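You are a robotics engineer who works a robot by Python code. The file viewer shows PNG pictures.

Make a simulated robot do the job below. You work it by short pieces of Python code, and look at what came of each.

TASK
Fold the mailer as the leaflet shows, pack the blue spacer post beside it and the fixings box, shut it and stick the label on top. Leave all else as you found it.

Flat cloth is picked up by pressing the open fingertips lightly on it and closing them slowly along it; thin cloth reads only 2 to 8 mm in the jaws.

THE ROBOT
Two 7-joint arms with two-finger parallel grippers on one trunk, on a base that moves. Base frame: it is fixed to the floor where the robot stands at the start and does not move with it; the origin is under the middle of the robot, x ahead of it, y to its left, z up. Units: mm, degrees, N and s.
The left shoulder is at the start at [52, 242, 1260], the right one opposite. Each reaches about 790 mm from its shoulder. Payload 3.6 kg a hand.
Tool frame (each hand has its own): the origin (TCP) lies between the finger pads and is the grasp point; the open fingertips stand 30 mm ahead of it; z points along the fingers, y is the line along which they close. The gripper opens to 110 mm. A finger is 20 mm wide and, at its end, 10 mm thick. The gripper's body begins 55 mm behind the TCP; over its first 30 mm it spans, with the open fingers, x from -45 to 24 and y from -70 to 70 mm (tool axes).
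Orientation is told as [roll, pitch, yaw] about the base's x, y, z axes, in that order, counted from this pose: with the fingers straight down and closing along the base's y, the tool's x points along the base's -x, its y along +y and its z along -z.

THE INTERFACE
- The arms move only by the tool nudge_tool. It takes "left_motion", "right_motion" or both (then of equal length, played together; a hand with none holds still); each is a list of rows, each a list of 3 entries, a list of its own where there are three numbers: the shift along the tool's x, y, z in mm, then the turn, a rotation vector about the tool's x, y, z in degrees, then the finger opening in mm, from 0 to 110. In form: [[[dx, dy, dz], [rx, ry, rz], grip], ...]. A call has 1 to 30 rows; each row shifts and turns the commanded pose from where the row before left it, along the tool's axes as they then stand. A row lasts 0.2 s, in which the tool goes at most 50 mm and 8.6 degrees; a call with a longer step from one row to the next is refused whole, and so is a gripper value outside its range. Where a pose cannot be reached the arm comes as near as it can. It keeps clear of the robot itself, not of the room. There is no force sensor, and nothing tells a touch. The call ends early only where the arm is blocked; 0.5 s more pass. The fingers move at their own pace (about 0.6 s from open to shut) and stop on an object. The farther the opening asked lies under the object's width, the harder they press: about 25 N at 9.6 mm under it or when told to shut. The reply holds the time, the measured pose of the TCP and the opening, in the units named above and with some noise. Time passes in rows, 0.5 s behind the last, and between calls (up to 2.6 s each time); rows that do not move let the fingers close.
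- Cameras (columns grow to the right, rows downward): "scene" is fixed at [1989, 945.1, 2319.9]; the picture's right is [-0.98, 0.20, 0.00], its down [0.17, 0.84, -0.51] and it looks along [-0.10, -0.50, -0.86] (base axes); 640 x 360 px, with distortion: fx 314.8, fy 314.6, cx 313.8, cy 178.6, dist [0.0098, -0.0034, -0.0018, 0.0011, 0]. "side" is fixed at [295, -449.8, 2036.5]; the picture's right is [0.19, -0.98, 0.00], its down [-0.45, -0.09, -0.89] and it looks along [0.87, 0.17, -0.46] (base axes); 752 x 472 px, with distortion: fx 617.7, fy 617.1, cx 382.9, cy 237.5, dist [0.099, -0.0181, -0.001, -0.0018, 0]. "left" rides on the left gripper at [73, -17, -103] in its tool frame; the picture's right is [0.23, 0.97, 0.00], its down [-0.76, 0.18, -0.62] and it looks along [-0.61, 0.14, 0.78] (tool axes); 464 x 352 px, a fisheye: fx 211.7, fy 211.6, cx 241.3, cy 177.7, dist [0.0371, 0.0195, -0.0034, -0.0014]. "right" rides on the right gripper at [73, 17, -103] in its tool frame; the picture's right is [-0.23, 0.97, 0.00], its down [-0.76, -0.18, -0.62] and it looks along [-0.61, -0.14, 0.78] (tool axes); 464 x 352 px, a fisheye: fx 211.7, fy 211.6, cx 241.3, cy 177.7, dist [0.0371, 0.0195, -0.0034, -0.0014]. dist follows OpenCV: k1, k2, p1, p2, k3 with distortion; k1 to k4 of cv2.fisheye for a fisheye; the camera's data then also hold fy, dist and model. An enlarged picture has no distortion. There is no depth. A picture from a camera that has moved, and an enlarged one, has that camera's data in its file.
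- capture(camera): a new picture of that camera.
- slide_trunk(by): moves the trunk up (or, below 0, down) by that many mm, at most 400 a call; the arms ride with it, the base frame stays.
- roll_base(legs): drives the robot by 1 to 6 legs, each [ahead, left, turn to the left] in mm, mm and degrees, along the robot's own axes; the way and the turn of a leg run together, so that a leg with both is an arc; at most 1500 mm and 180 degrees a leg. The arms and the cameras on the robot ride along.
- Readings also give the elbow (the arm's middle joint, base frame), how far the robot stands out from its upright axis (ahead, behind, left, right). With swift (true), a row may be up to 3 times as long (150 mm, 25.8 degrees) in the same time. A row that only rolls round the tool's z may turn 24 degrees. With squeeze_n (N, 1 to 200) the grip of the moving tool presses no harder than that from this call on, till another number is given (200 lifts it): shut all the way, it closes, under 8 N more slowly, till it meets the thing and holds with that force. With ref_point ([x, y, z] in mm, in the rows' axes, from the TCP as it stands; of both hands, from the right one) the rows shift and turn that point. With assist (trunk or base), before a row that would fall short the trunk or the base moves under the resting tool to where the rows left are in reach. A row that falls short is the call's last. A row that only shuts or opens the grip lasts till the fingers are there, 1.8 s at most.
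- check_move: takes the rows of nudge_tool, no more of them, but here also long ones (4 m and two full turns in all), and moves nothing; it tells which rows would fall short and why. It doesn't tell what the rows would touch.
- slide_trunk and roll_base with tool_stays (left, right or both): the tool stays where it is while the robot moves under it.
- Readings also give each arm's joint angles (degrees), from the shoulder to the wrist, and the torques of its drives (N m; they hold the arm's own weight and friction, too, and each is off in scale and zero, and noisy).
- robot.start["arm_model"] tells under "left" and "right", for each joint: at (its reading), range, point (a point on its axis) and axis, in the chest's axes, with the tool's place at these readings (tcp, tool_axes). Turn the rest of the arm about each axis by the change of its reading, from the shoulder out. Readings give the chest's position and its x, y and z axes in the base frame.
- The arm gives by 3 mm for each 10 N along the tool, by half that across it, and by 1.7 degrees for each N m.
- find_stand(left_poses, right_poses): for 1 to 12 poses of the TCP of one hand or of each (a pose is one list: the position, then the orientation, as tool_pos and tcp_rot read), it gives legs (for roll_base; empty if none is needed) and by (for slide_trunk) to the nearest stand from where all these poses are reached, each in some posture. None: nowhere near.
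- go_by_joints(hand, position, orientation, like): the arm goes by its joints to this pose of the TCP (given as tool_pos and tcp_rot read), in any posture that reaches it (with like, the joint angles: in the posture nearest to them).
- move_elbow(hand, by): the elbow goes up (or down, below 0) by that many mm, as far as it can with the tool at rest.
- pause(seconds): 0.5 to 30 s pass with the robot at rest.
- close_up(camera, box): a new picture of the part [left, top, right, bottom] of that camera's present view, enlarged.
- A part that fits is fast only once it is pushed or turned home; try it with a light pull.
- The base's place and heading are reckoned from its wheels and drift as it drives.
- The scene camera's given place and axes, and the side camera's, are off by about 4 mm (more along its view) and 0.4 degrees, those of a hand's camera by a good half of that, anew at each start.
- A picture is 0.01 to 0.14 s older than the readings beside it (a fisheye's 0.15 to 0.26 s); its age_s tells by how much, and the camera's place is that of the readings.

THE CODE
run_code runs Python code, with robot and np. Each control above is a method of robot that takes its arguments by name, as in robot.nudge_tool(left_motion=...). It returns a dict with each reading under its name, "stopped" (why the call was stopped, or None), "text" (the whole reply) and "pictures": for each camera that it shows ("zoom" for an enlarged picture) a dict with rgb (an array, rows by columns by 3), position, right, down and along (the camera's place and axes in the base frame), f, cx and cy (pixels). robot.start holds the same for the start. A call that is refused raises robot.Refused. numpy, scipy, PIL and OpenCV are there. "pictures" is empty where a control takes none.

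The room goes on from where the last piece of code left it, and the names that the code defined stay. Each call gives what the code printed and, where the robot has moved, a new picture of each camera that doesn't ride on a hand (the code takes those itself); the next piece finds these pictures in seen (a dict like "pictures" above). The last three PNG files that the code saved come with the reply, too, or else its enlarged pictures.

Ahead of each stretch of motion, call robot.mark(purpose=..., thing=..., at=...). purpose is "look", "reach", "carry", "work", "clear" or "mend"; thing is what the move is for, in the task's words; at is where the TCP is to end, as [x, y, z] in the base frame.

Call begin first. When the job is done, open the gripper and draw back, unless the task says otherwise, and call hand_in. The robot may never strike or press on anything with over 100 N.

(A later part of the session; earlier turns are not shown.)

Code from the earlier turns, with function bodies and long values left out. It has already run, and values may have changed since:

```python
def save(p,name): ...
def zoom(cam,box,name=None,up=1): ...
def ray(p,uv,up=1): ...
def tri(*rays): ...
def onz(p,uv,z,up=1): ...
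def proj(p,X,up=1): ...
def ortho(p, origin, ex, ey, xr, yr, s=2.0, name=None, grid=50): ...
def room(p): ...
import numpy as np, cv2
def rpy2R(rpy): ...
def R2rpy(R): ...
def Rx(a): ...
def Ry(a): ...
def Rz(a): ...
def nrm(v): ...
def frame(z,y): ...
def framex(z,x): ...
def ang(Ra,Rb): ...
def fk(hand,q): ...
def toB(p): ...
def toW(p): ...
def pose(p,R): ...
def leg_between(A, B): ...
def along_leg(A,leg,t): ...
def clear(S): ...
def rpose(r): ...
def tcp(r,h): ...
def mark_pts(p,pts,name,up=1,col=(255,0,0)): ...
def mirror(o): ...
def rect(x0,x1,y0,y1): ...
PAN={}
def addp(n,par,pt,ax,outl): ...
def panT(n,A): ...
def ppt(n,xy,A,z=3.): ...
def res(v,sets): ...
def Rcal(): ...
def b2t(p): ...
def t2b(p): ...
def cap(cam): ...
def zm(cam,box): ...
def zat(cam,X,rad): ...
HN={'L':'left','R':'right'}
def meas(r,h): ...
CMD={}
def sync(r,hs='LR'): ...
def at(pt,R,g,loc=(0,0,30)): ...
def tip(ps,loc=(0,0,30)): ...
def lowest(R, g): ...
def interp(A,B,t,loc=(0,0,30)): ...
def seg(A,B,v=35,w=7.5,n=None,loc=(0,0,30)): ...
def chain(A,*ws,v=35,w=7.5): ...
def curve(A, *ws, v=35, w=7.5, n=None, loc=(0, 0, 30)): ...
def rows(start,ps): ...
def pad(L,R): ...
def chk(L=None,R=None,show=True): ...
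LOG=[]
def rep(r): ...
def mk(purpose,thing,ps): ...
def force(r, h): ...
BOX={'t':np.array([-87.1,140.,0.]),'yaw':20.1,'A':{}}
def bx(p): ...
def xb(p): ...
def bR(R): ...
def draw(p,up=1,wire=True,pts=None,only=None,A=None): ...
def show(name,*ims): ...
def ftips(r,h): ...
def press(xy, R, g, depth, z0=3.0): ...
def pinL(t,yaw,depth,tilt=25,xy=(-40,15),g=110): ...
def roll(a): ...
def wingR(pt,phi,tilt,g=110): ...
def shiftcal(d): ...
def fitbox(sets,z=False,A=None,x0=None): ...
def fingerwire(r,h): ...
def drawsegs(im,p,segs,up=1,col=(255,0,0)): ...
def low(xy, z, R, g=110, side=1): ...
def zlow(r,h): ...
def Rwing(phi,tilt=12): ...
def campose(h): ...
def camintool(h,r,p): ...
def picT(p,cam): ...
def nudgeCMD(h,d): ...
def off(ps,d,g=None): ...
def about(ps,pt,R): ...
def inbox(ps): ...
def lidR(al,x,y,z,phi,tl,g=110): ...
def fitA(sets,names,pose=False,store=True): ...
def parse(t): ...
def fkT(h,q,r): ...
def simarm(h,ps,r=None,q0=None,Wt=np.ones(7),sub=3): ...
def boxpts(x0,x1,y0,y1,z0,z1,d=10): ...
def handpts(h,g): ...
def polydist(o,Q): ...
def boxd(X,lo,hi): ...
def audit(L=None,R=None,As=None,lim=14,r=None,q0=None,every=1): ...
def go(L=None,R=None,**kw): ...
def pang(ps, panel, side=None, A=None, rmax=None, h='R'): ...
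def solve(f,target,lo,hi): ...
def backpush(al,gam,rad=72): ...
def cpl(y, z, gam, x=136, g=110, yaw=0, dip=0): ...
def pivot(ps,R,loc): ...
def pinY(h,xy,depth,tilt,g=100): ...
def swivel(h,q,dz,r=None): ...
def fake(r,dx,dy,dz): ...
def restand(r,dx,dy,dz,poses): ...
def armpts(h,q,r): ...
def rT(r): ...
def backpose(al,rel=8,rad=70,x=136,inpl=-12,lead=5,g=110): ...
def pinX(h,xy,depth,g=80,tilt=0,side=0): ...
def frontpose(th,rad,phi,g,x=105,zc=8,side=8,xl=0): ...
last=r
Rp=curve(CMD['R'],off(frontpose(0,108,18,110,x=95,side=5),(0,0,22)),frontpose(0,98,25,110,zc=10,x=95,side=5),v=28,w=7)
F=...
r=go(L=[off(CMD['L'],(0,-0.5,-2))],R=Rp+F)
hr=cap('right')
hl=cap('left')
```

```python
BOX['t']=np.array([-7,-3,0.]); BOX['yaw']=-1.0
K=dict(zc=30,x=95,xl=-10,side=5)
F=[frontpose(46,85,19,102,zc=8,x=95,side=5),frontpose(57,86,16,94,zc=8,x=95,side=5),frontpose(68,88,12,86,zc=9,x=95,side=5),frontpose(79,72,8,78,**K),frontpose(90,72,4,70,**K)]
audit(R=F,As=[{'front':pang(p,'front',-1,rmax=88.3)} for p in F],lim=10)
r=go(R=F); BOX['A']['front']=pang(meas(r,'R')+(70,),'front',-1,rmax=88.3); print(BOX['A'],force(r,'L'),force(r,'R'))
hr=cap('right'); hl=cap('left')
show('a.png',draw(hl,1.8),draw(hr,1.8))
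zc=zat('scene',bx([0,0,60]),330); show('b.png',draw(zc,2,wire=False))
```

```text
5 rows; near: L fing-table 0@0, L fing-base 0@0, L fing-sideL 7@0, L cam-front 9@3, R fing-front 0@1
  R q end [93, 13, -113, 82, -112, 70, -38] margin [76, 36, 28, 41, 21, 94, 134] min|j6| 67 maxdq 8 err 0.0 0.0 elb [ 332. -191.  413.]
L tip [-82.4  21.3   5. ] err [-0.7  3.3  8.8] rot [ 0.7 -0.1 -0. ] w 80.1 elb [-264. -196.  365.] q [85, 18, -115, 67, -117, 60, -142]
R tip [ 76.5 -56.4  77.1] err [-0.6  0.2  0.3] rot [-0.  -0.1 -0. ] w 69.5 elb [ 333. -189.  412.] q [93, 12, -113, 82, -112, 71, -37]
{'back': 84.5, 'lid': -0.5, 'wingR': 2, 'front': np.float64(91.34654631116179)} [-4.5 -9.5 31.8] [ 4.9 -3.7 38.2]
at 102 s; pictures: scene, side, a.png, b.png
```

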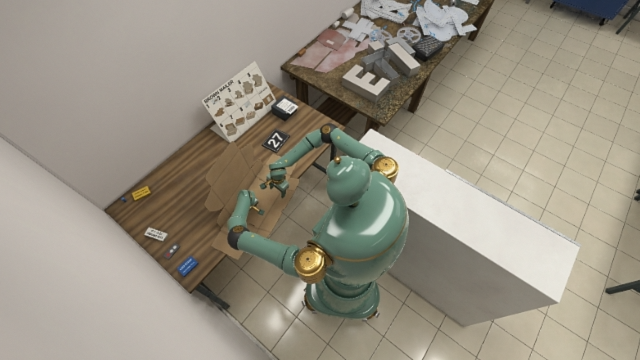

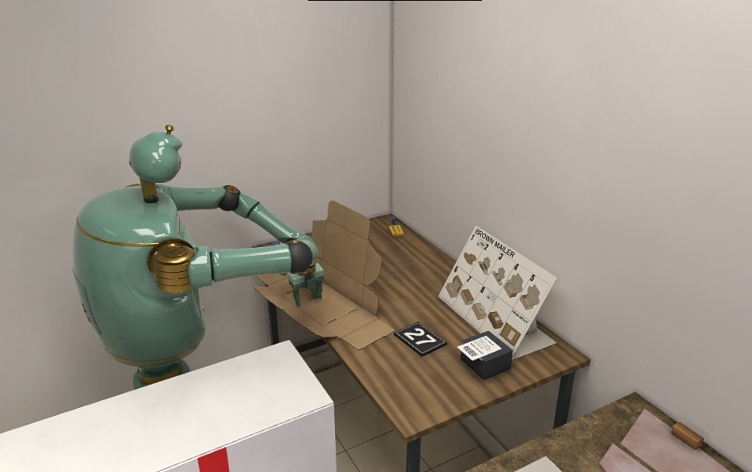

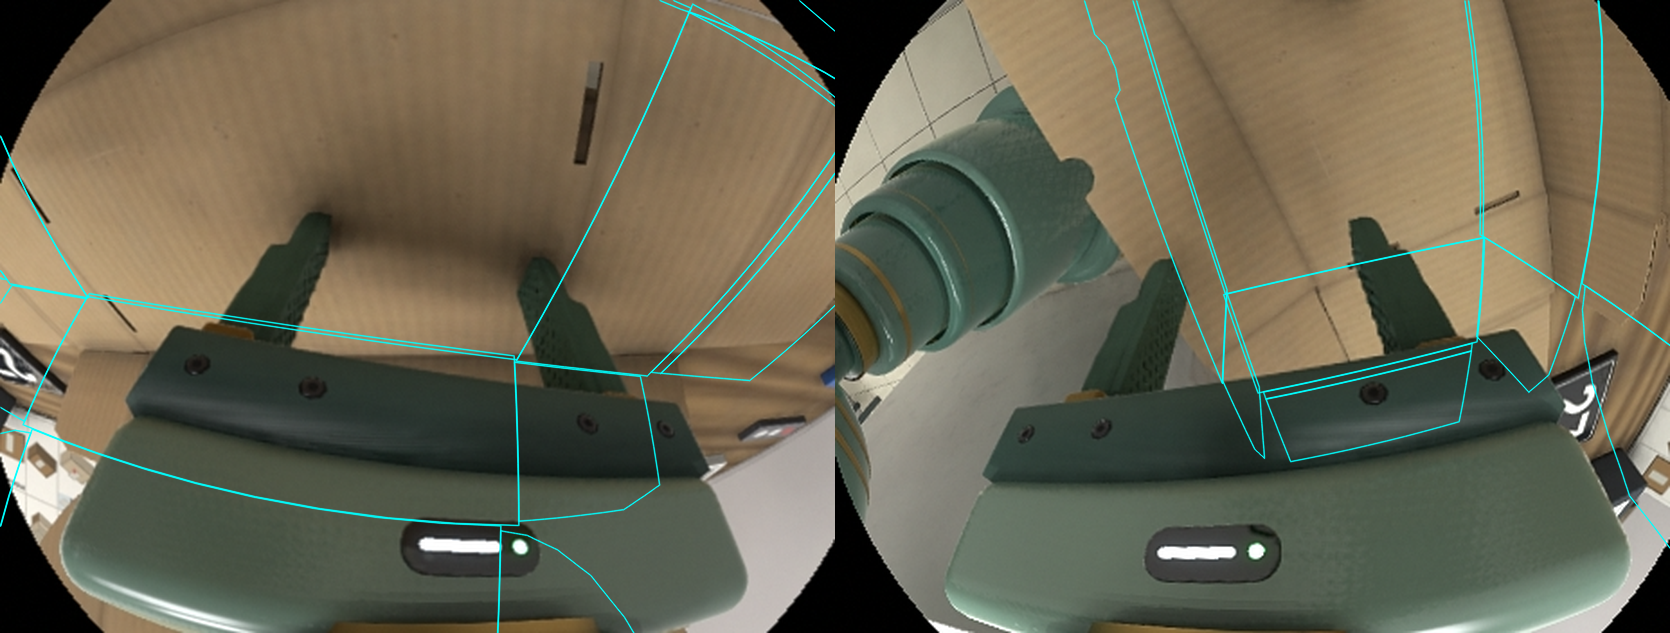

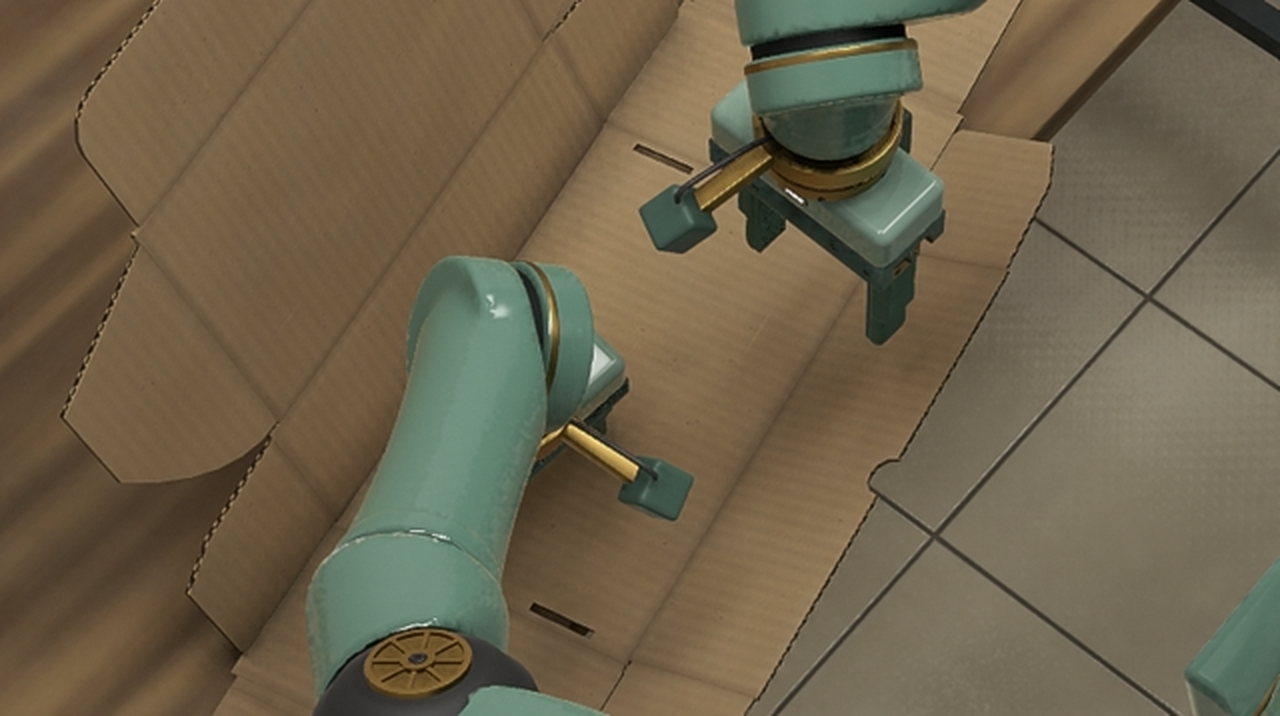

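```python
PL=[parse(t) for t in LOG]
def regress(h,r):
    q=r[HN[h]+'_joint angles']; P,R,pts,axs=fkT(h,q,r); g=np.array([0,0,9.81])
    locs=[(pts[1]+pts[3])/2,pts[3],(pts[3]+pts[5])/2,P-R[:,2]*100]; first=[3,3,5,7]
    return np.array([[axs[i]@np.cross((c-pts[i])/1000,g) if i<k else 0 for c,k in zip(locs,first)] for i in range(7)])
free=[0,1,2,3,5,6,9,10,11]+list(range(len(PL)-6,len(PL)-2))
Y=[];X=[]
for i in free: X.append(regress('R',PL[i])[:5]); Y.append(PL[i]['right_joint torques'][:5])
from scipy.optimize import nnls
MS=nnls(np.vstack(X),np.concatenate(Y))[0]; print(MS,np.std(np.vstack(X)@MS-np.concatenate(Y)))
def force(r,h):
    # force that the hand exerts, table axes
    P,R,pts,axs=fkT(h,r[HN[h]+'_joint angles'],r); T=P+R[:,2]*28
    J=np.array([np.cross(a,T-p)/1000 for a,p in zip(axs,pts)])
    return np.linalg.lstsq(J,np.array(r[HN[h]+'_joint torques'])-regress(h,r)@MS,rcond=None)[0]
for i,p_ in enumerate(PL): print(i,p_['time_s'],force(p_,'L'),force(p_,'R'),round(zlow(p_,'L'),1))
```

```text
[0.  1.9 1.3 1.4] 0.7675839992448464
0 32.0 [  1.2  -0.8 -18. ] [0.5 0.3 1.1] 3.7
1 35.6 [  3.4  -6.4 -19.5] [-1.2  1.3 -0.2] 2.7
2 37.2 [  3.9  -5.7 -20.7] [-0.7  2.4 -1.4] 2.7
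3 37.8 [  4.1  -5.3 -21.1] [ 1.  -0.7 -0.1] 2.7
4 40.5 [  0.2   6.  -19.7] [-1.1 -6.6 -2.3] 4.1
5 42.5 [ -0.1   4.9 -18.6] [ 0.7  0.1 -0.2] 3.9
6 45.3 [  0.7   4.2 -19.5] [-1.1  2.9 -1.4] 3.9
7 47.3 [  0.5   4.2 -19.4] [-0.5  1.2 -1. ] 3.9
8 49.4 [  5.1   2.3 -27. ] [-9.5 -5.3  0.2] 3.8
9 51.8 [  6.4   0.9 -26.4] [-1.4  2.4  0.5] 3.5
10 54.6 [  5.8   0.9 -25.7] [-1.4 -1.   0.9] 3.5
11 57.3 [  6.7   0.9 -26.3] [-4.4  0.1  1.1] 3.5
12 58.8 [-0.4  0.4 -4. ] [2.1 0.6 0.6] 3.3
13 59.5 [  3.3   1.4 -19.9] [ 0.5 -3.1 -0. ] 3.9
14 63.2 [  2.6   0.5 -18.7] [ 1.8  0.  -0.2] 3.8
15 65.8 [  2.4   0.6 -24.7] [  0.8 -21.  -38.2] 3.8
16 67.0 [  2.7   1.4 -23.6] [  1.8 -11.8 -12.4] 3.9
17 68.0 [  4.    1.5 -24.1] [ 0.5 -0.   0.2] 3.9
18 70.6 [  2.5   1.4 -21.9] [ 0.7 -3.9  0.8] 3.8
19 71.7 [  2.5   1.8 -23.1] [1.6 0.2 0.2] 3.8
20 73.7 [-0.5  0.3 -0.6] [-0.6  2.1 -0.5] 24.3
21 79.7 [ -0.4   3.6 -22. ] [-0.1  1.3 -2.4] 3.4
22 81.5 [ -0.9   1.1 -18.3] [-1.3 -1.8 -4.8] 3.5
23 84.5 [ -0.1   3.2 -22.1] [ 0.5 -2.2 -6.6] 3.4
24 85.9 [  0.1   3.7 -22.4] [ 1.5 -0.2  0.1] 3.4
25 90.7 [  1.7  -0.8 -19.4] [ 1.2 -0.1  3.1] 3.2
26 93.8 [  0.7  -3.3 -21.1] [-0.   1.2 -0.4] 2.4
27 99.8 [ -0.1  -3.7 -10.8] [-3.   5.9  3.1] 5.6
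28 102.0 [-0.1 -2.  -6.3] [-0.7 -0.1  1.5] 3.3
at 102 s; pictures: none, as the robot has not moved
```

```python
BOX['A']['front']=15; BOX['yaw']=11; BOX['t']=np.array([-5,20,0.])
v1=fitbox([(hl,1.8,[((-127.7,-64),(595,63)),((-127.7,-28),(580,164)),((127.7,28),(105,295)),((127.7,64),(135,331)),((127.7,-28),(48,221)),((127.7,-64),(13,170))]),(hr,1.8,[((127.7,28),(1476-835,212)),((127.7,64),(1518-835,195)),((131,-89),(1317-835,287))])])
fitA([(zc,2,[('base',(127.7,64),(635,148)),('base',(127.7,28),(690,169)),('base',(-127.7,-28),(532,607)),('base',(-127.7,-64),(591,633)),('base',(-131,-89),(631,661)),('front',(11,-175.3),(899,460)),('front',(-11,-175.3),(877,497)),('earFR',(213.5,-157),(1050,143)),('lid',(-122.5,344.7),(132,233)),('wingL',(-202.2,311),(66,416)),('earBL',(-213.5,157),(190,595))])],['front','back','lid'],pose=True)
```

```text
fit [-9.1 25.2 11.6] res mm [ 2.7 -0.8  2.   0.7 -1.4  0.2  0.   1.1 -0.2  1.3 -1.5 -1.9  1.6  1.4  3.4  0.1 -0.5  1.4]
fit {'front': 23.8, 'back': 79.7, 'lid': -0.6, 'x': -9.8, 'y': 25.8, 'yaw': 12.0} res [-0.4 -1.5  0.6  0.6 -0.5 -1.1  0.6  0.5  0.2 -0.6 -0.6 -0.1 -0.  -0.7  0.8  1.   0.7  1.5 -1.8  0.5  0.5 -0.3]
at 102 s; pictures: none, as the robot has not moved
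```

```python
BOX['t']=np.array([-9.5,25.5,0.]); BOX['yaw']=11.8
sync(last,'L'); CMD['L']=(CMD['L'][0],CMD['L'][1],80.)
print(xb(tip(CMD['L'])))
Lp=[off(CMD['L'],(0,0,-3)),off(CMD['L'],(0,0,-6))]
kw=dict(x=88,side=5); K=dict(zc=30,x=88,xl=-10,side=5)
Rp=curve(CMD['R'],off(frontpose(24,108,14,100,**kw),(0,0,28)),frontpose(22,97,19,105,zc=8,**kw),v=28,w=7)
F=[frontpose(th_,rad,phi,g,zc=8,**kw) for th_,rad,phi,g in[(23,88,20,105),(27,84,20,105),(35,84,20,105),(45,85,18,100),(56,86,15,94),(68,88,12,86)]]+[frontpose(79,73,8,78,**K),frontpose(90,74,4,70,**K)]
As=[{'front':24}]*len(Rp)+[{'front':pang(p,'front',-1,rmax=88.3)} for p in F]
audit(R=Rp+F,As=As,lim=10); chk(R=Rp+F)
```

```text
[-72.2  10.8   5. ]
12 rows; near: L fing-table 3@0, L fing-base 0@0, R fing-front 0@6, LR arm-cam 33@11
  R q end [93, 8, -114, 66, -102, 71, -65] margin [76, 31, 27, 44, 25, 93, 107] min|j6| 57 maxdq 9 err 0.0 0.0 elb [ 307. -188.  410.]
check(12 rows): every row is in reach
at 102 s; pictures: scene, side
```

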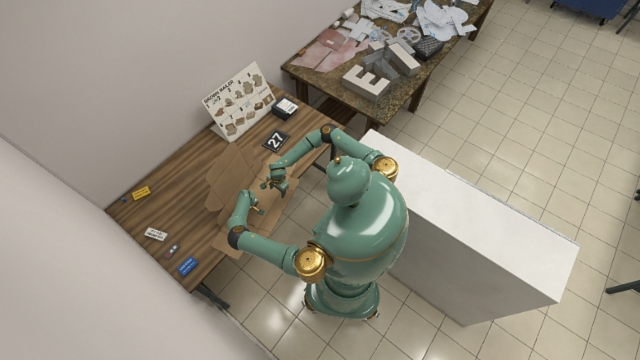

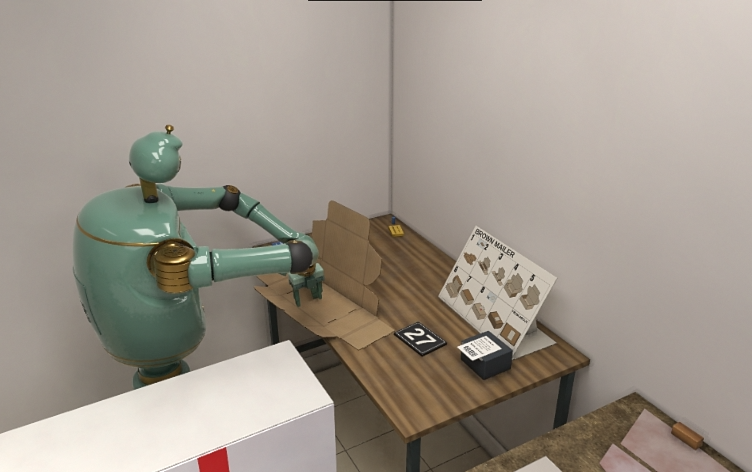

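```python
Lp=curve(CMD['L'],pinX('L',(-74,20),-6,tilt=10),pinX('L',(-72,34),-5,tilt=9),n=3)+[pinX('L',(-72,34),d,tilt=9) for d in(3,8)]
Rq=[Rp[0]]*0+curve(CMD['R'],off(frontpose(24,108,14,100,**kw),(0,0,28)),frontpose(22,97,19,105,zc=8,**kw),n=6)
As=[{'front':24}]*len(Rq)+[{'front':pang(p,'front',-1,rmax=88.3)} for p in F]
audit(L=Lp,R=Rq+F,As=As,lim=10)
r=go(L=Lp,R=Rq+F); BOX['A']['front']=pang(meas(r,'R')+(70,),'front',-1,rmax=88.3); print(BOX['A'],force(r,'L'),force(r,'R'))
hr=cap('right'); hl=cap('left')
show('a.png',draw(hl,1.8),draw(hr,1.8))
```

```text
14 rows; near: L fing-table 0@3, L fing-base 0@3, L fing-sideL 10@0, R fing-front 0@8, LR arm-cam 24@13
  L q end [82, 11, -113, 51, -112, 65, -140] margin [85, 34, 32, 49, 47, 97, 32] min|j6| 62 maxdq 9 err 0.0 0.0 elb [-227. -197.  352.]
  R q end [93, 8, -113, 66, -102, 71, -65] margin [76, 31, 27, 44, 25, 93, 107] min|j6| 57 maxdq 9 err 0.0 0.0 elb [ 307. -188.  410.]
L tip [-86.2  42.2   3.8] err [ 0.7 -1.7  7.5] rot [-0.3 -0.1  0.4] w 79.9 elb [-234. -195.  357.] q [83, 12, -113, 53, -112, 67, -139]
R tip [78.  -9.7 80.9] err [ 0.4 -0.   2.1] rot [-0.1 -0.1  0.3] w 70.5 elb [ 305. -187.  411.] q [94, 8, -114, 66, -101, 70, -65]
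{'back': 79.7410967900711, 'lid': -0.5535006667072268, 'wingR': 2, 'front': np.float64(91.02523644357697)} [  1.7   4.2 -27.3] [-1.6  4.3  1.4]
at 105 s; pictures: scene, side, a.png
```

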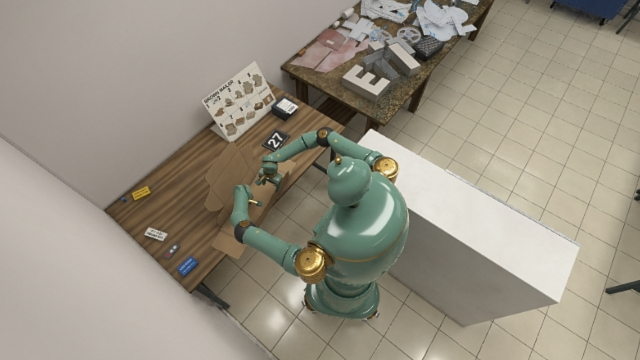

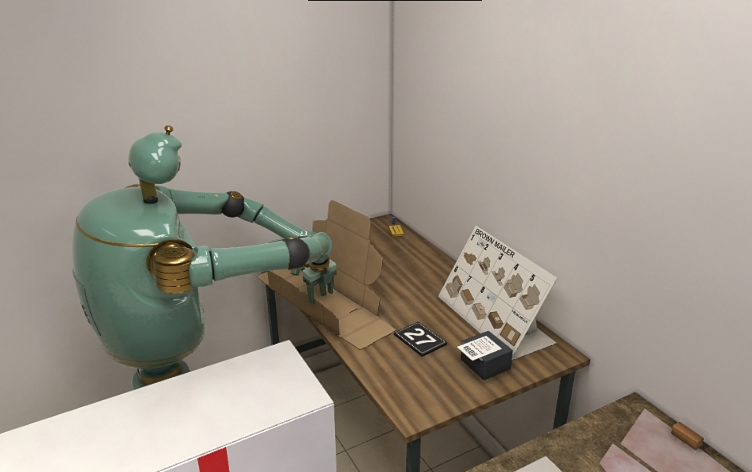

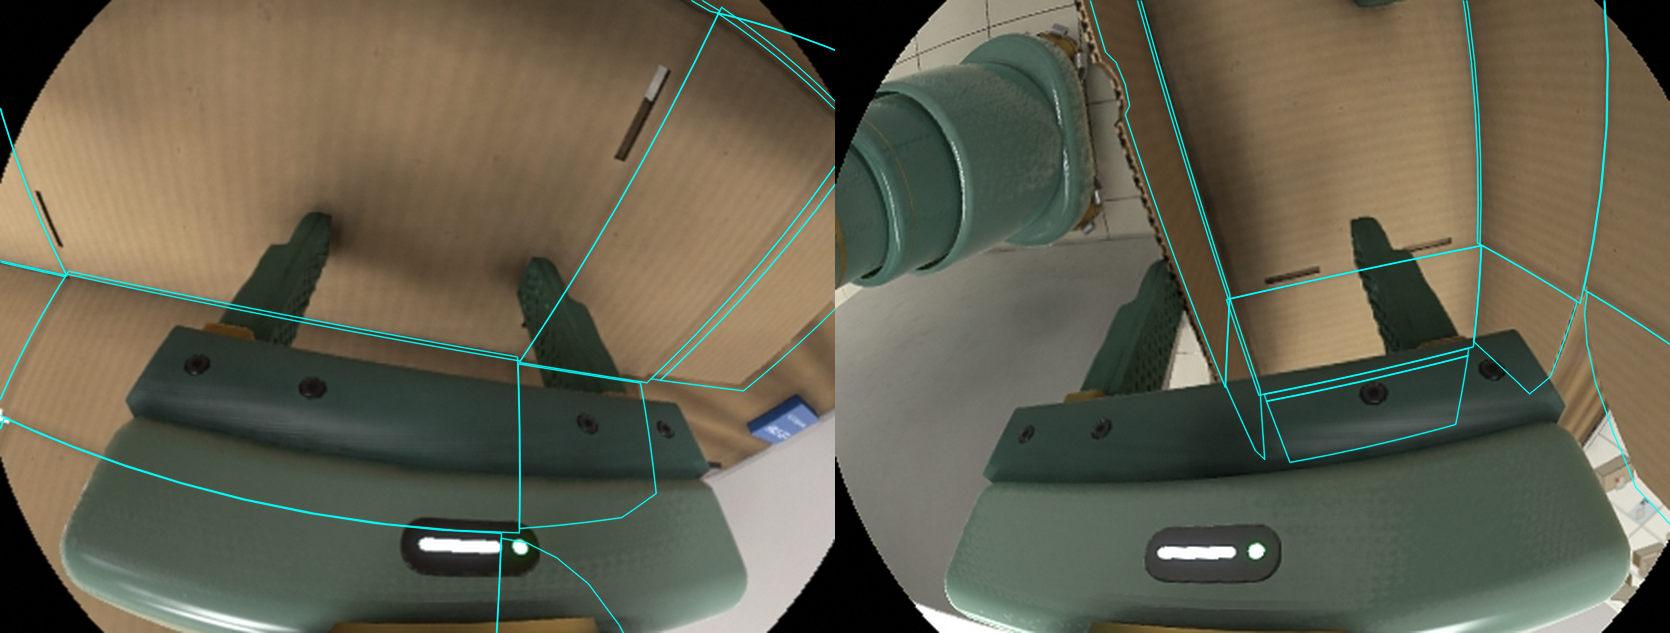

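```python
def fp(th,rad,g,side,x,phi=0):
    return frontpose(solve(lambda a:pang(frontpose(a,rad,phi,g,zc=30,x=x,xl=-10,side=side),'front',-1,rmax=88.3),th,th-20,th+10),rad,phi,g,zc=30,x=x,xl=-10,side=side)
F=[fp(101,73,64,8,90,2),fp(112,71,58,11,92),fp(123,68,52,14,94),fp(133,65,48,16,96),fp(141,63,46,17,97)]; F+=[F[-1]]*2
B=[fp(125,64,50,15,96),fp(103,66,58,12,96),fp(80,70,66,10,98,3),fp(66,76,72,10,100,5)]
As=[{'front':pang(p,'front',-1,rmax=88.3)} for p in F]+[{'front':125},{'front':103},{'front':88}]
audit(R=F+B,As=As,lim=14)
```

```text
11 rows; near: L fing-table 0@0, L fing-base 0@0, L fing-sideL 11@0, L cam-front 13@9, R fing-front 0@0, LR arm-cam 28@0
  R q end [93, 17, -114, 81, -104, 64, -57] margin [77, 25, 33, 34, 60, 89, 77] min|j6| 63 maxdq 15 err 0.0 0.0 elb [ 359. -195.  410.]
at 105 s; pictures: none, as the robot has not moved
```

```python
r=go(R=F); print(pang(meas(r,'R')+(46,),'front',-1,rmax=88.3),force(r,'L'),force(r,'R'))
BOX['A']['front']=140
hr=cap('right'); im1=draw(hr,1.8)
r=go(R=B); BOX['A']['front']=88
hr=cap('right'); hl=cap('left')
show('a.png',im1,draw(hr,1.8))
zs=zat('side',bx([50,-50,50]),260); show('b.png',draw(zs,1.7,wire=True,only=['front','earFR','earFL','sideR','inR']))
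```

```text
L tip [-86.1  42.4   4. ] err [ 0.8 -1.6  7.6] rot [-0.2 -0.   0.4] w 79.9 elb [-232. -195.  354.] q [83, 12, -113, 53, -112, 67, -139]
R tip [79.6 26.2 50.9] err [ 0.3 -1.4  5.7] rot [-0.2  0.2 -0.1] w 46.2 elb [ 276. -195.  362.] q [83, 2, -106, 36, -88, 75, -95]
136.21630618823934 [  0.3   1.5 -25. ] [ 0.8  3.9 -3.8]
L tip [-86.1  42.3   3.8] err [ 0.8 -1.6  7.5] rot [-0.4 -0.2  0.4] w 79.9 elb [-232. -195.  355.] q [83, 12, -113, 53, -112, 67, -139]
R tip [ 96.5 -39.2  75.2] err [0.  2.2 1.8] rot [ 0.1  0.3 -0. ] w 72.0 elb [ 355. -194.  410.] q [93, 17, -114, 80, -103, 64, -58]
at 109 s; pictures: scene, side, a.png, b.png
```

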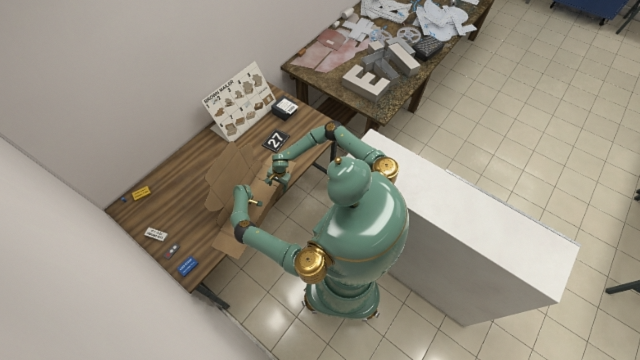

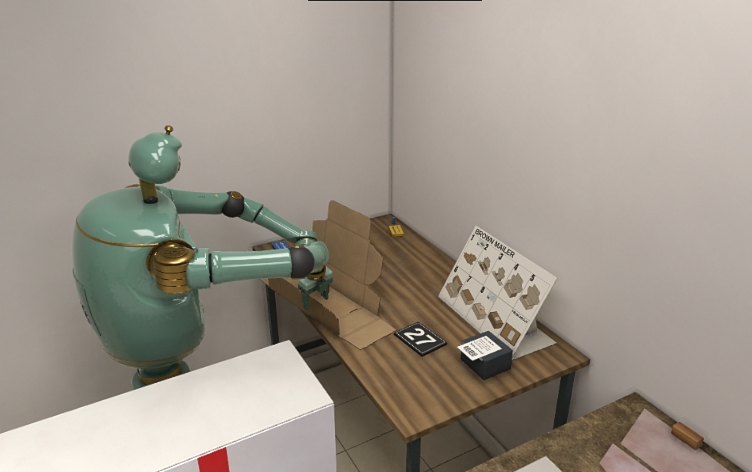

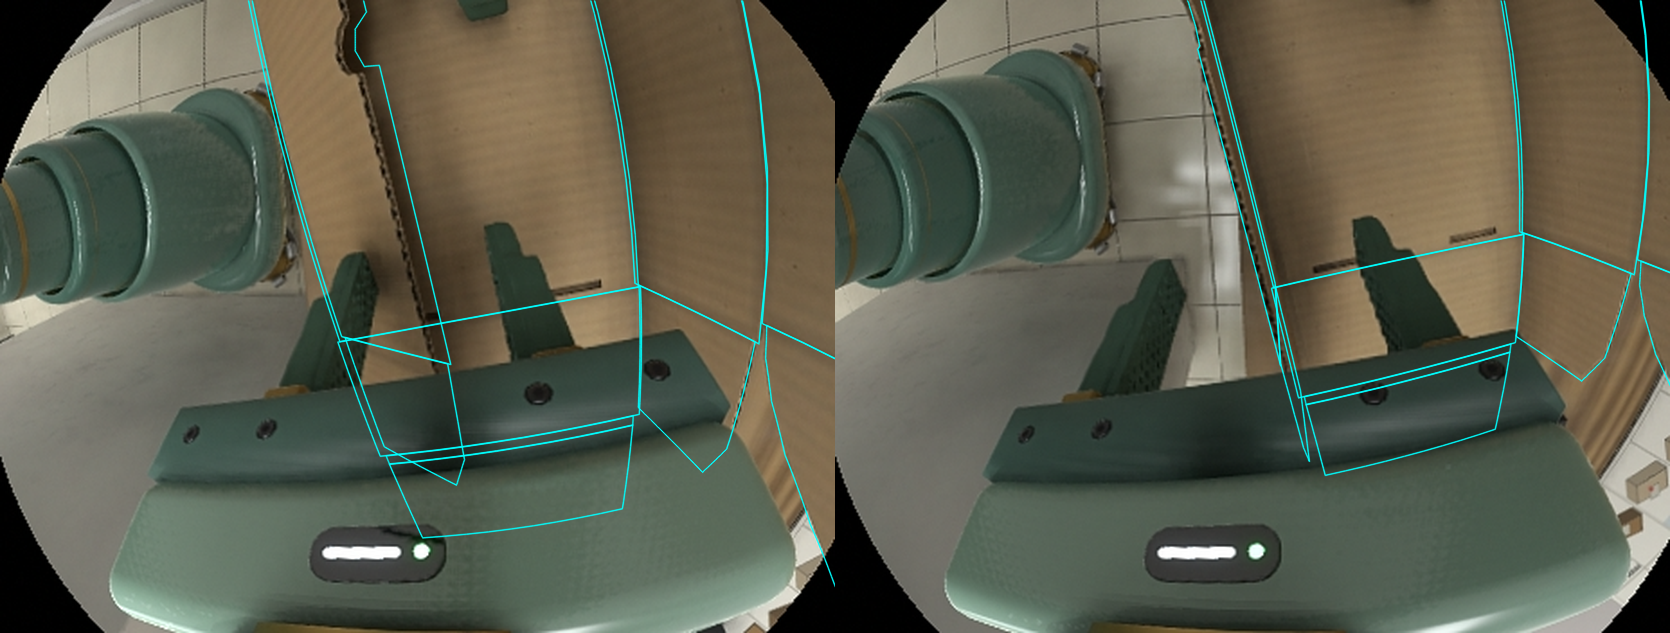

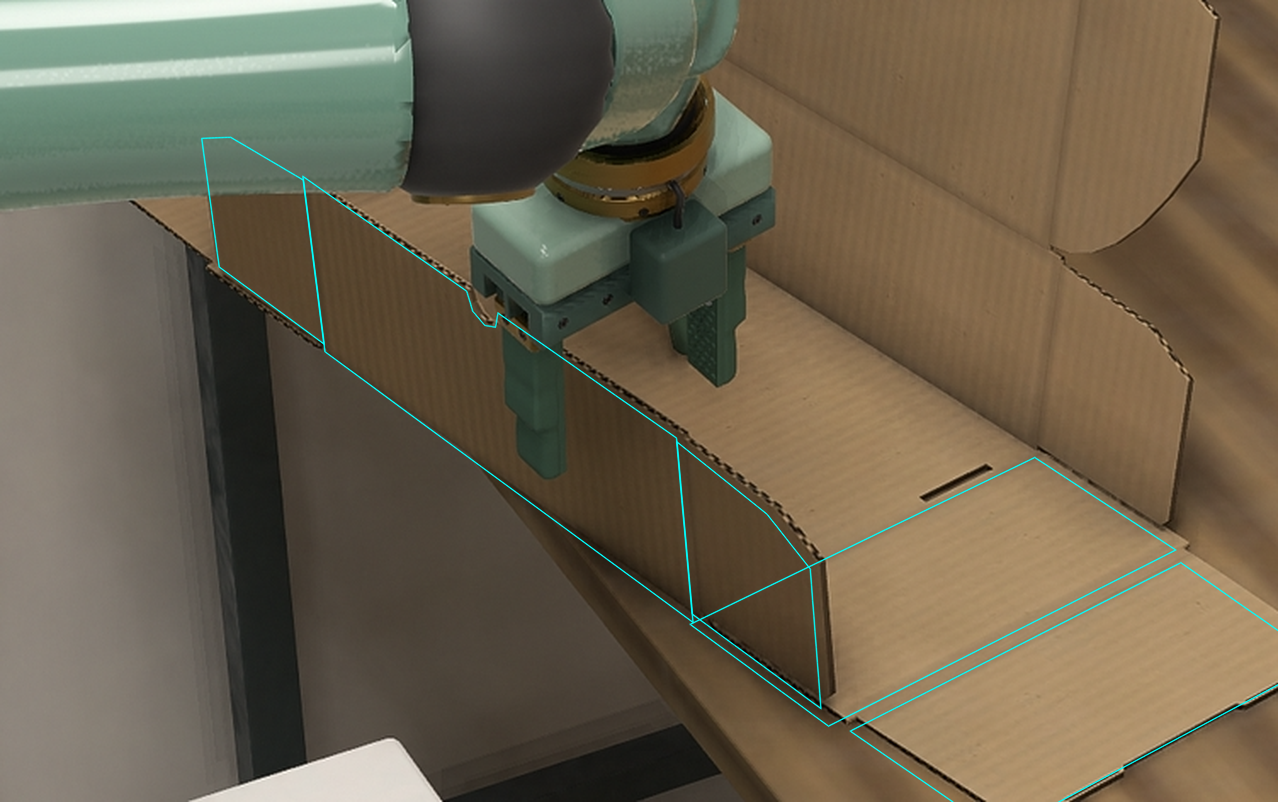

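```python
lib=r'''
MX=np.diag([-1.,1,1]); MY=np.diag([1.,-1,1])
def sideb(ps,h): return inbox(ps if h=='R' else (MX@ps[0],MX@ps[1]@MY,ps[2]))
def pang(ps,panel,side=None,A=None,rmax=None,h='R'):
    par,pt,ax,o=PAN[panel]; Rp_,t=panT(par,BOX['A'] if A is None else A)
    X=handpts(h,ps[2])['fing']
    if side is not None: X=X[X[:,1]*side>=0]
    X=((X@ps[1].T+ps[0]-BOX['t'])@Rz(BOX['yaw'])-t)@Rp_-pt
    e=np.cross([0,0,1.],ax); u=X@e; w=X[:,2]; rr=np.hypot(u,w); s=X@ax
    Q=pt+np.outer(rr,e)+np.outer(s,ax); m=(polydist(o,Q)<1e-6)&(rr>3)
    if rmax is not None: m&=rr<rmax
    if not m.any(): return np.nan
    a=np.degrees(np.arctan2(w[m],u[m])+np.arcsin(1.5/rr[m])); a=np.where(a<-90,a+360,a)
    return a.max()
def earpose(h,which,e,rho,tau,phi,z=45,rl=90,g=0):
    nm='ear'+which+h; sg=1 if which=='F' else -1; wall='front' if which=='F' else 'back'
    def P(a):
        Rw,tw=panT(wall,BOX['A']); c=Rw@np.array([131+rho*np.cos(np.radians(a)),-sg*(87+z),1.5+rho*np.sin(np.radians(a))])+tw
        return sideb(at(c,Rx(phi)@Ry(tau)@roll(rl),g),h)
    return P(solve(lambda a:pang(P(a),nm,h=h),e,e-32,e))
def bp(h,pt,tau,phi,rl,g=0,loc=(0,0,30)): return sideb(at(pt,Rx(phi)@Ry(tau)@roll(rl),g,loc),h)
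'''
open('lib4.py','w').write(lib); exec(lib)
def frontear(h,emax=141):
    P=[earpose(h,'F',e,rho,tau,phi) for e,rho,tau,phi in[(-4,62,10,2),(15,62,10,2),(40,62,11,2),(65,62,12,2),(90,62,14,2),(115,62,16,2),(emax,62,18,2)]]
    return P
def backear(h,emax=141):
    return [earpose(h,'B',e,rho,tau,phi,z=42) for e,rho,tau,phi in[(-5,64,55,12),(18,64,53,12),(42,62,47,12),(66,60,39,12),(90,58,31,13),(115,58,24,14),(emax,58,18,15)]]
def sidelift(h):
    P=[]
    for th_,rad,y,tau,phi in[(-6,196,-70,42,6),(-5,172,-70,42,6),(3,170,-70,42,6),(15,168,-55,42,8),(32,166,-30,42,10),(50,165,-10,40,12),(68,164,-5,36,13),(84,162,-5,32,13)]:
        t=np.radians(th_); P.append(bp(h,[133+rad*np.cos(t),y,1.5+rad*np.sin(t)],tau,phi,180,0,(0,-10,30)))
    return P
def rollover(h):
    P=[]
    for ps_,rad,tau,g in[(-70,70,28,0),(-45,68,24,30),(-22,66,22,62),(0,65,21,75)]:
        t=np.radians(ps_); P.append(bp(h,[127.5-rad*np.cos(t),-5,92-rad*np.sin(t)],tau,13,180,g,(0,-g/2-5,30)))
    for ps_,rad,tau in[(20,64,17),(40,63,11),(60,62,5),(78,62,1),(90,62,0)]:
        t=np.radians(ps_); n=np.array([-np.sin(t),np.cos(t)]); c=np.array([127.5,90])+rad*np.array([-np.cos(t),-np.sin(t)])+1.5*n
        g=(135.2-c[0])/np.cos(np.radians(tau)); P.append(bp(h,[c[0],-5,c[1]],tau,13,180,g,(0,-g/2,30)))
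    return P
BOX0=dict(t=BOX['t'].copy(),yaw=BOX['yaw'])
BOX['t']=np.array([0,-8,0.]); BOX['yaw']=0; BOX['A'].update(front=86,back=79,lid=0)
Lpin=pinX('L',(-72,30),6,tilt=9); Rst=frontpose(88,100,2,10,zc=30,x=100,side=10)
FE=frontear('R'); BE=backear('R'); SL=sidelift('R'); RO=rollover('R')
for dy in(90,135):
    print('--- dy',dy)
    f,q=restand(last,0,dy,0,{'L':Lpin,'R':Rst})
    BOX['A'].update(earFR=0,earBR=0)
    P=curve(Rst,off(FE[0],(0,-8,50)),*FE); q=audit(L=[Lpin],R=P,As=[{'earFR':np.nan_to_num(pang(p,'earFR'))} for p in P],r=f,q0=q,every=2,lim=10)
    BOX['A'].update(earFR=90)
    P=curve(FE[-1],bp('R',[165,5,50],25,6,90),bp('R',[238,55,50],50,10,90),bp('R',[240,112,48],55,12,90),*BE); q=audit(L=[Lpin],R=P,As=[{'earBR':0}]*(len(P)-9)+[{'earBR':pang(p,'earBR')} for p in P[-9:]],r=f,q0=q,every=2,lim=10)
    BOX['A'].update(earBR=90)
    P=curve(BE[-1],bp('R',[165,20,55],22,10,110),bp('R',[290,-50,45],35,8,160),off(SL[0],(15,0,25)),*SL,*RO); q=audit(L=[Lpin],R=P,r=f,q0=q,every=2,lim=6)
BOX.update(BOX0); BOX['A'].update(earFR=0,earBR=0)
```

```text
--- dy 90
9 rows; near: L fing-table 0@0, L fing-base 0@0, R fing-earFR 0@8
  L q end [87, 23, -119, 89, -128, 64, -120] margin [83, 46, 28, 55, 36, 100, 52] min|j6| 64 maxdq 0 err 0.0 0.0 elb [-291. -114.  376.]
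  R q end [90, 27, -117, 104, -116, 53, -24] margin [69, 50, 21, 14, 31, 99, 142] min|j6| 52 maxdq 7 err 0.0 0.0 elb [ 408. -123.  395.]
16 rows; near: L fing-table 0@0, L fing-base 0@0, R fing-earBR 0@10, R fing-earFR 0@0
  L q end [87, 23, -119, 89, -128, 64, -120] margin [83, 46, 28, 55, 36, 100, 52] min|j6| 64 maxdq 0 err 0.0 0.0 elb [-291. -114.  376.]
  R q end [96, 21, -125, 93, -118, 39, -19] margin [74, 44, 22, 41, 46, 95, 36] min|j6| 27 maxdq 29 err 0.0 0.0 elb [ 379. -110.  420.]
30 rows; near: L fing-table 0@0, L fing-base 0@0, R fing-earBR 0@0, R fing-earFR 2@28, R fing-inR 1@14, R body-table 4@14
  L q end [87, 23, -119, 89, -128, 64, -120] margin [83, 46, 28, 55, 36, 100, 52] min|j6| 64 maxdq 0 err 0.0 0.0 elb [-291. -114.  376.]
  R q end [100, 13, -134, 101, -127, 56, 85] margin [61, 36, 13, 28, 36, 108, 87] min|j6| 32 maxdq 16 err 0.0 0.0 elb [ 339. -100.  440.]
--- dy 135
9 rows; near: L fing-table 0@0, L fing-base 0@0, R fing-earFR 0@8
  L q end [87, 25, -121, 100, -135, 66, -110] margin [83, 48, 26, 44, 29, 98, 62] min|j6| 66 maxdq 0 err 0.0 0.0 elb [-304.  -73.  378.]
  R q end [91, 28, -119, 113, -126, 53, -12] margin [69, 51, 18, 6, 21, 96, 154] min|j6| 53 maxdq 7 err 0.0 0.0 elb [416. -81. 396.]
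16 rows; near: L fing-table 0@0, L fing-base 0@0, R fing-earBR 0@10, R fing-earFR 0@0
  L q end [87, 25, -121, 100, -135, 66, -110] margin [83, 48, 26, 44, 29, 98, 62] min|j6| 66 maxdq 0 err 0.0 0.0 elb [-304.  -73.  378.]
  R q end [100, 20, -131, 104, -130, 38, 0] margin [67, 43, 7, 31, 34, 106, 41] min|j6| 11 maxdq 56 err 0.0 0.0 elb [379. -64. 440.]
30 rows; near: L fing-table 0@0, L fing-base 0@0, R fing-earBR 0@0, R fing-earFR 2@28, R fing-inR 1@14, R body-table 4@14
  L q end [87, 25, -121, 100, -135, 66, -110] margin [83, 48, 26, 44, 29, 98, 62] min|j6| 66 maxdq 0 err 0.0 0.0 elb [-304.  -73.  378.]
  R q end [102, 11, -137, 110, -134, 57, 97] margin [51, 34, 5, 18, 26, 107, 74] min|j6| 19 maxdq 23 err 0.0 0.0 elb [332. -54. 450.]
at 109 s; pictures: none, as the robot has not moved
```

```python
mk('work','the mailer',inbox(at([100,-90,62],Rx(3)@Ry(8)@roll(90),0)))
r=robot.roll_base(legs=[[90,0,0]],tool_stays='both'); last=r; print(r['stopped'],rT(r)); sync(r); rep(r); print(force(r,'L'),force(r,'R'))
hr=cap('right'); hl=cap('left')
BOX['A'].update(front=86)
show('a.png',draw(hl,1.8),draw(hr,1.8))
```

```text
None (np.float64(46.74449941964076), np.float64(-466.43097855898213), 89.4)
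L tip [-85.3  42.8   4.1] err [0. 0. 0.] rot [0. 0. 0.] w 79.9 elb [-287. -109.  375.] q [87, 23, -118, 84, -125, 66, -114]
R tip [ 95.6 -38.6  74.9] err [0. 0. 0.] rot [0. 0. 0.] w 72.0 elb [ 387. -111.  424.] q [96, 22, -118, 103, -116, 61, -35]
[  1.7   3.  -27.1] [-1.7  0.8 -1.7]
at 111 s; pictures: scene, side, a.png
```

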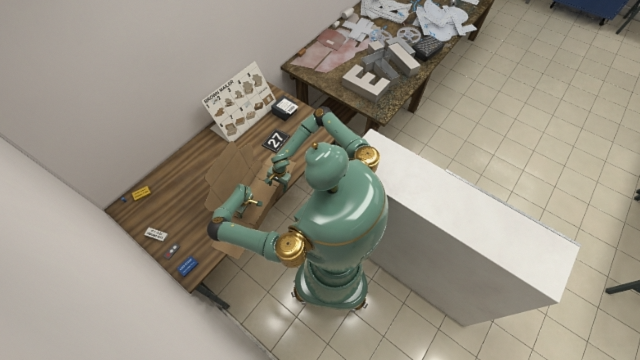

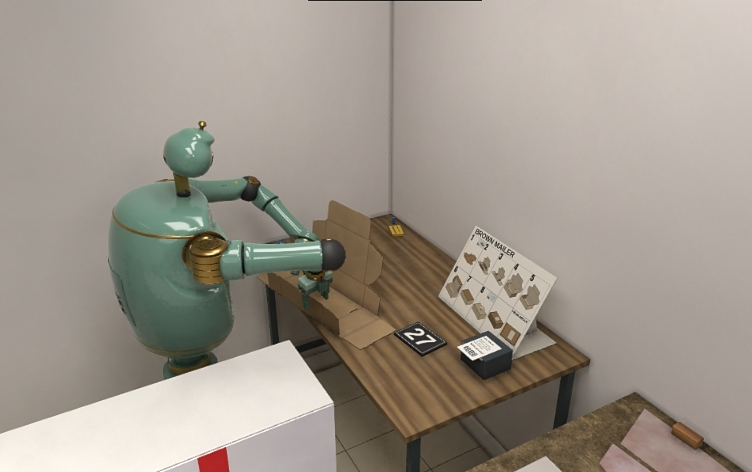

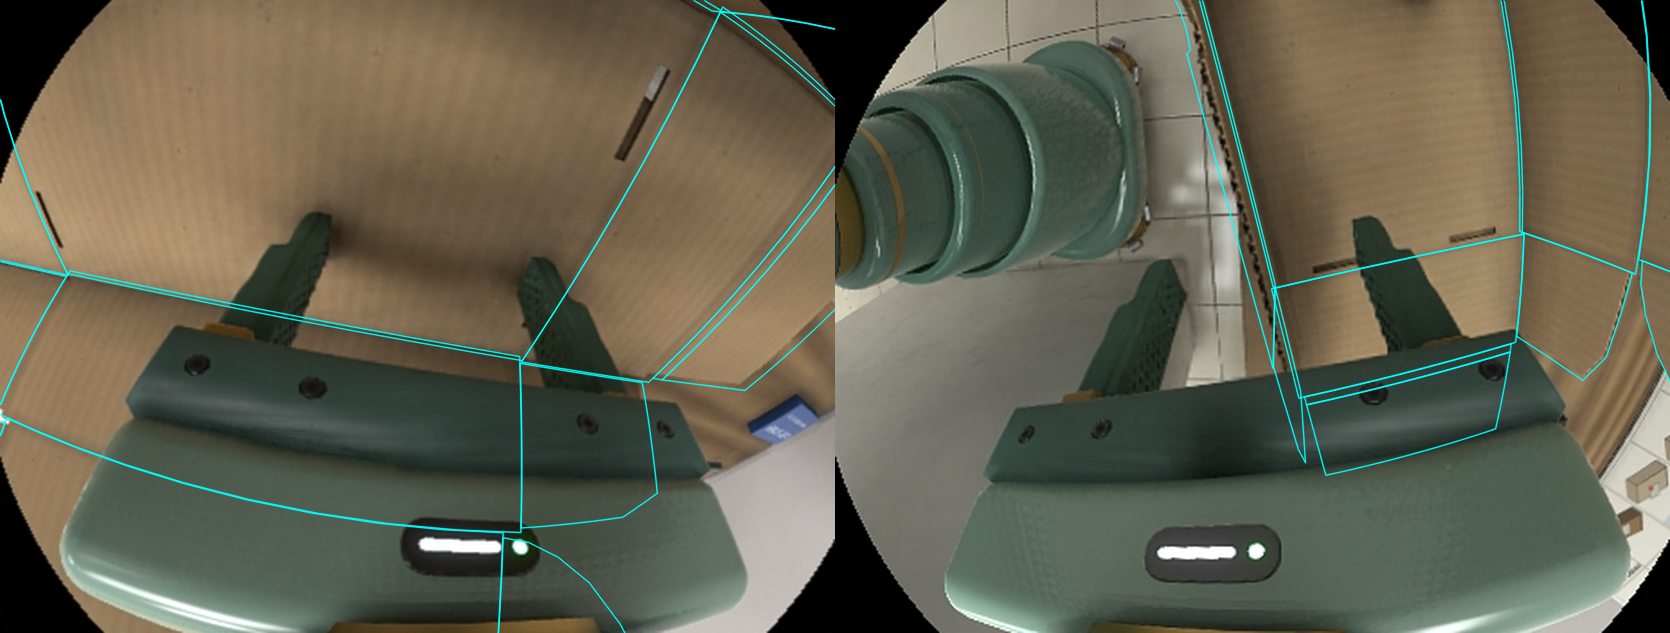

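```python
BOX['A'].update(front=88)
G=inbox(at([100,-89.2,58],Rx(2)@Ry(8)@roll(90),30))
Rp=seg(CMD['R'],G,n=3)+[off(G,0,0)]
Lp=[off(CMD['L'],(0,0,6),80),off(CMD['L'],(0,0,13),80)]
r=go(L=Lp,R=Rp); print(force(r,'L'),force(r,'R'))
```

```text
L tip [-86.2  44.4  14.9] err [-0.9  1.6 -2.2] rot [0. 0. 0.] w 79.9 elb [-292. -112.  385.] q [88, 24, -118, 86, -125, 67, -114]
R tip [106.4 -39.8  58.2] err [-0.1  1.6  0.2] rot [-0.2  0.2  0.1] w 2.6 elb [ 382. -109.  416.] q [95, 21, -119, 100, -113, 62, -39]
[-0.4  0.1 -0.7] [ 1.6  0.2 -0.7]
at 113 s; pictures: scene, side
```

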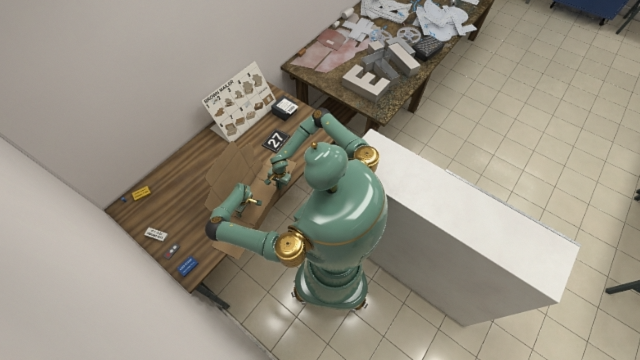

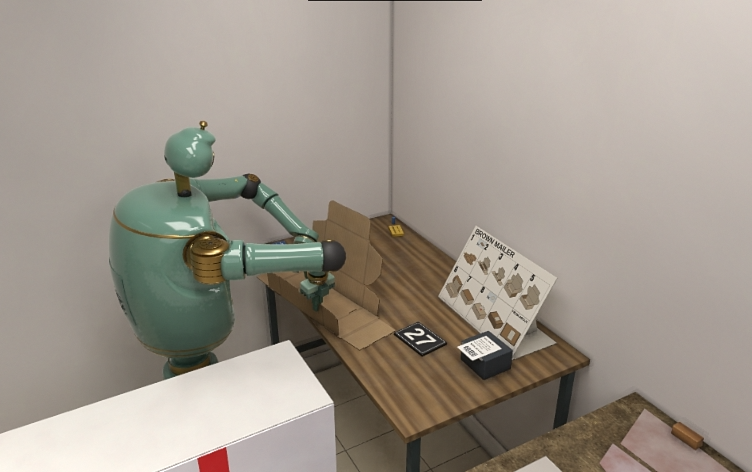

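```python
def rel(ps): return (xb(ps[0]),Rz(-BOX['yaw'])@ps[1],ps[2])
def movebox(t,yaw,n,hs):
    rl={h:rel(CMD[h]) for h in hs}; t0_,y0=BOX['t'].copy(),BOX['yaw']; out={h:[] for h in hs}
    for s in np.linspace(0,1,n+1)[1:]:
        s=s*s*(3-2*s); BOX['t']=t0_*(1-s)+np.array(t,float)*s; BOX['yaw']=y0*(1-s)+yaw*s
        for h in hs: out[h].append(inbox(rl[h]))
    return out
sync(last,'L'); CMD['L']=(CMD['L'][0],CMD['L'][1],80.)
M=movebox([15,-8,0],0,7,'LR')
Lp=M['L']+[pinX('L',(-72,30),d,tilt=9) for d in(-2,3,7)]
Rp=M['R']+[M['R'][-1]]*2+[off(M['R'][-1],0,30)]
mk('work','the mailer',Rp[-1])
r=go(L=Lp,R=Rp); print(force(r,'L'),force(r,'R'))
hr=cap('right'); hl=cap('left')
show('a.png',draw(hl,1.8),draw(hr,1.8))
zc=zat('scene',bx([0,20,60]),330); show('b.png',draw(zc,2,wire=False))
```

```text
L tip [-55.7  22.    4.2] err [ 1.3 -0.   6.8] rot [ 0.1 -0.  -0.1] w 79.4 elb [-278. -106.  384.] q [88, 21, -120, 89, -127, 65, -118]
R tip [114.2 -97.4  60. ] err [-0.8 -0.   2. ] rot [-0.2 -0.1 -0.1] w 29.8 elb [ 401. -119.  411.] q [94, 25, -120, 114, -127, 65, -13]
[  0.5   1.1 -17.2] [0.5 0.1 1.4]
at 116 s; pictures: scene, side, a.png, b.png
```

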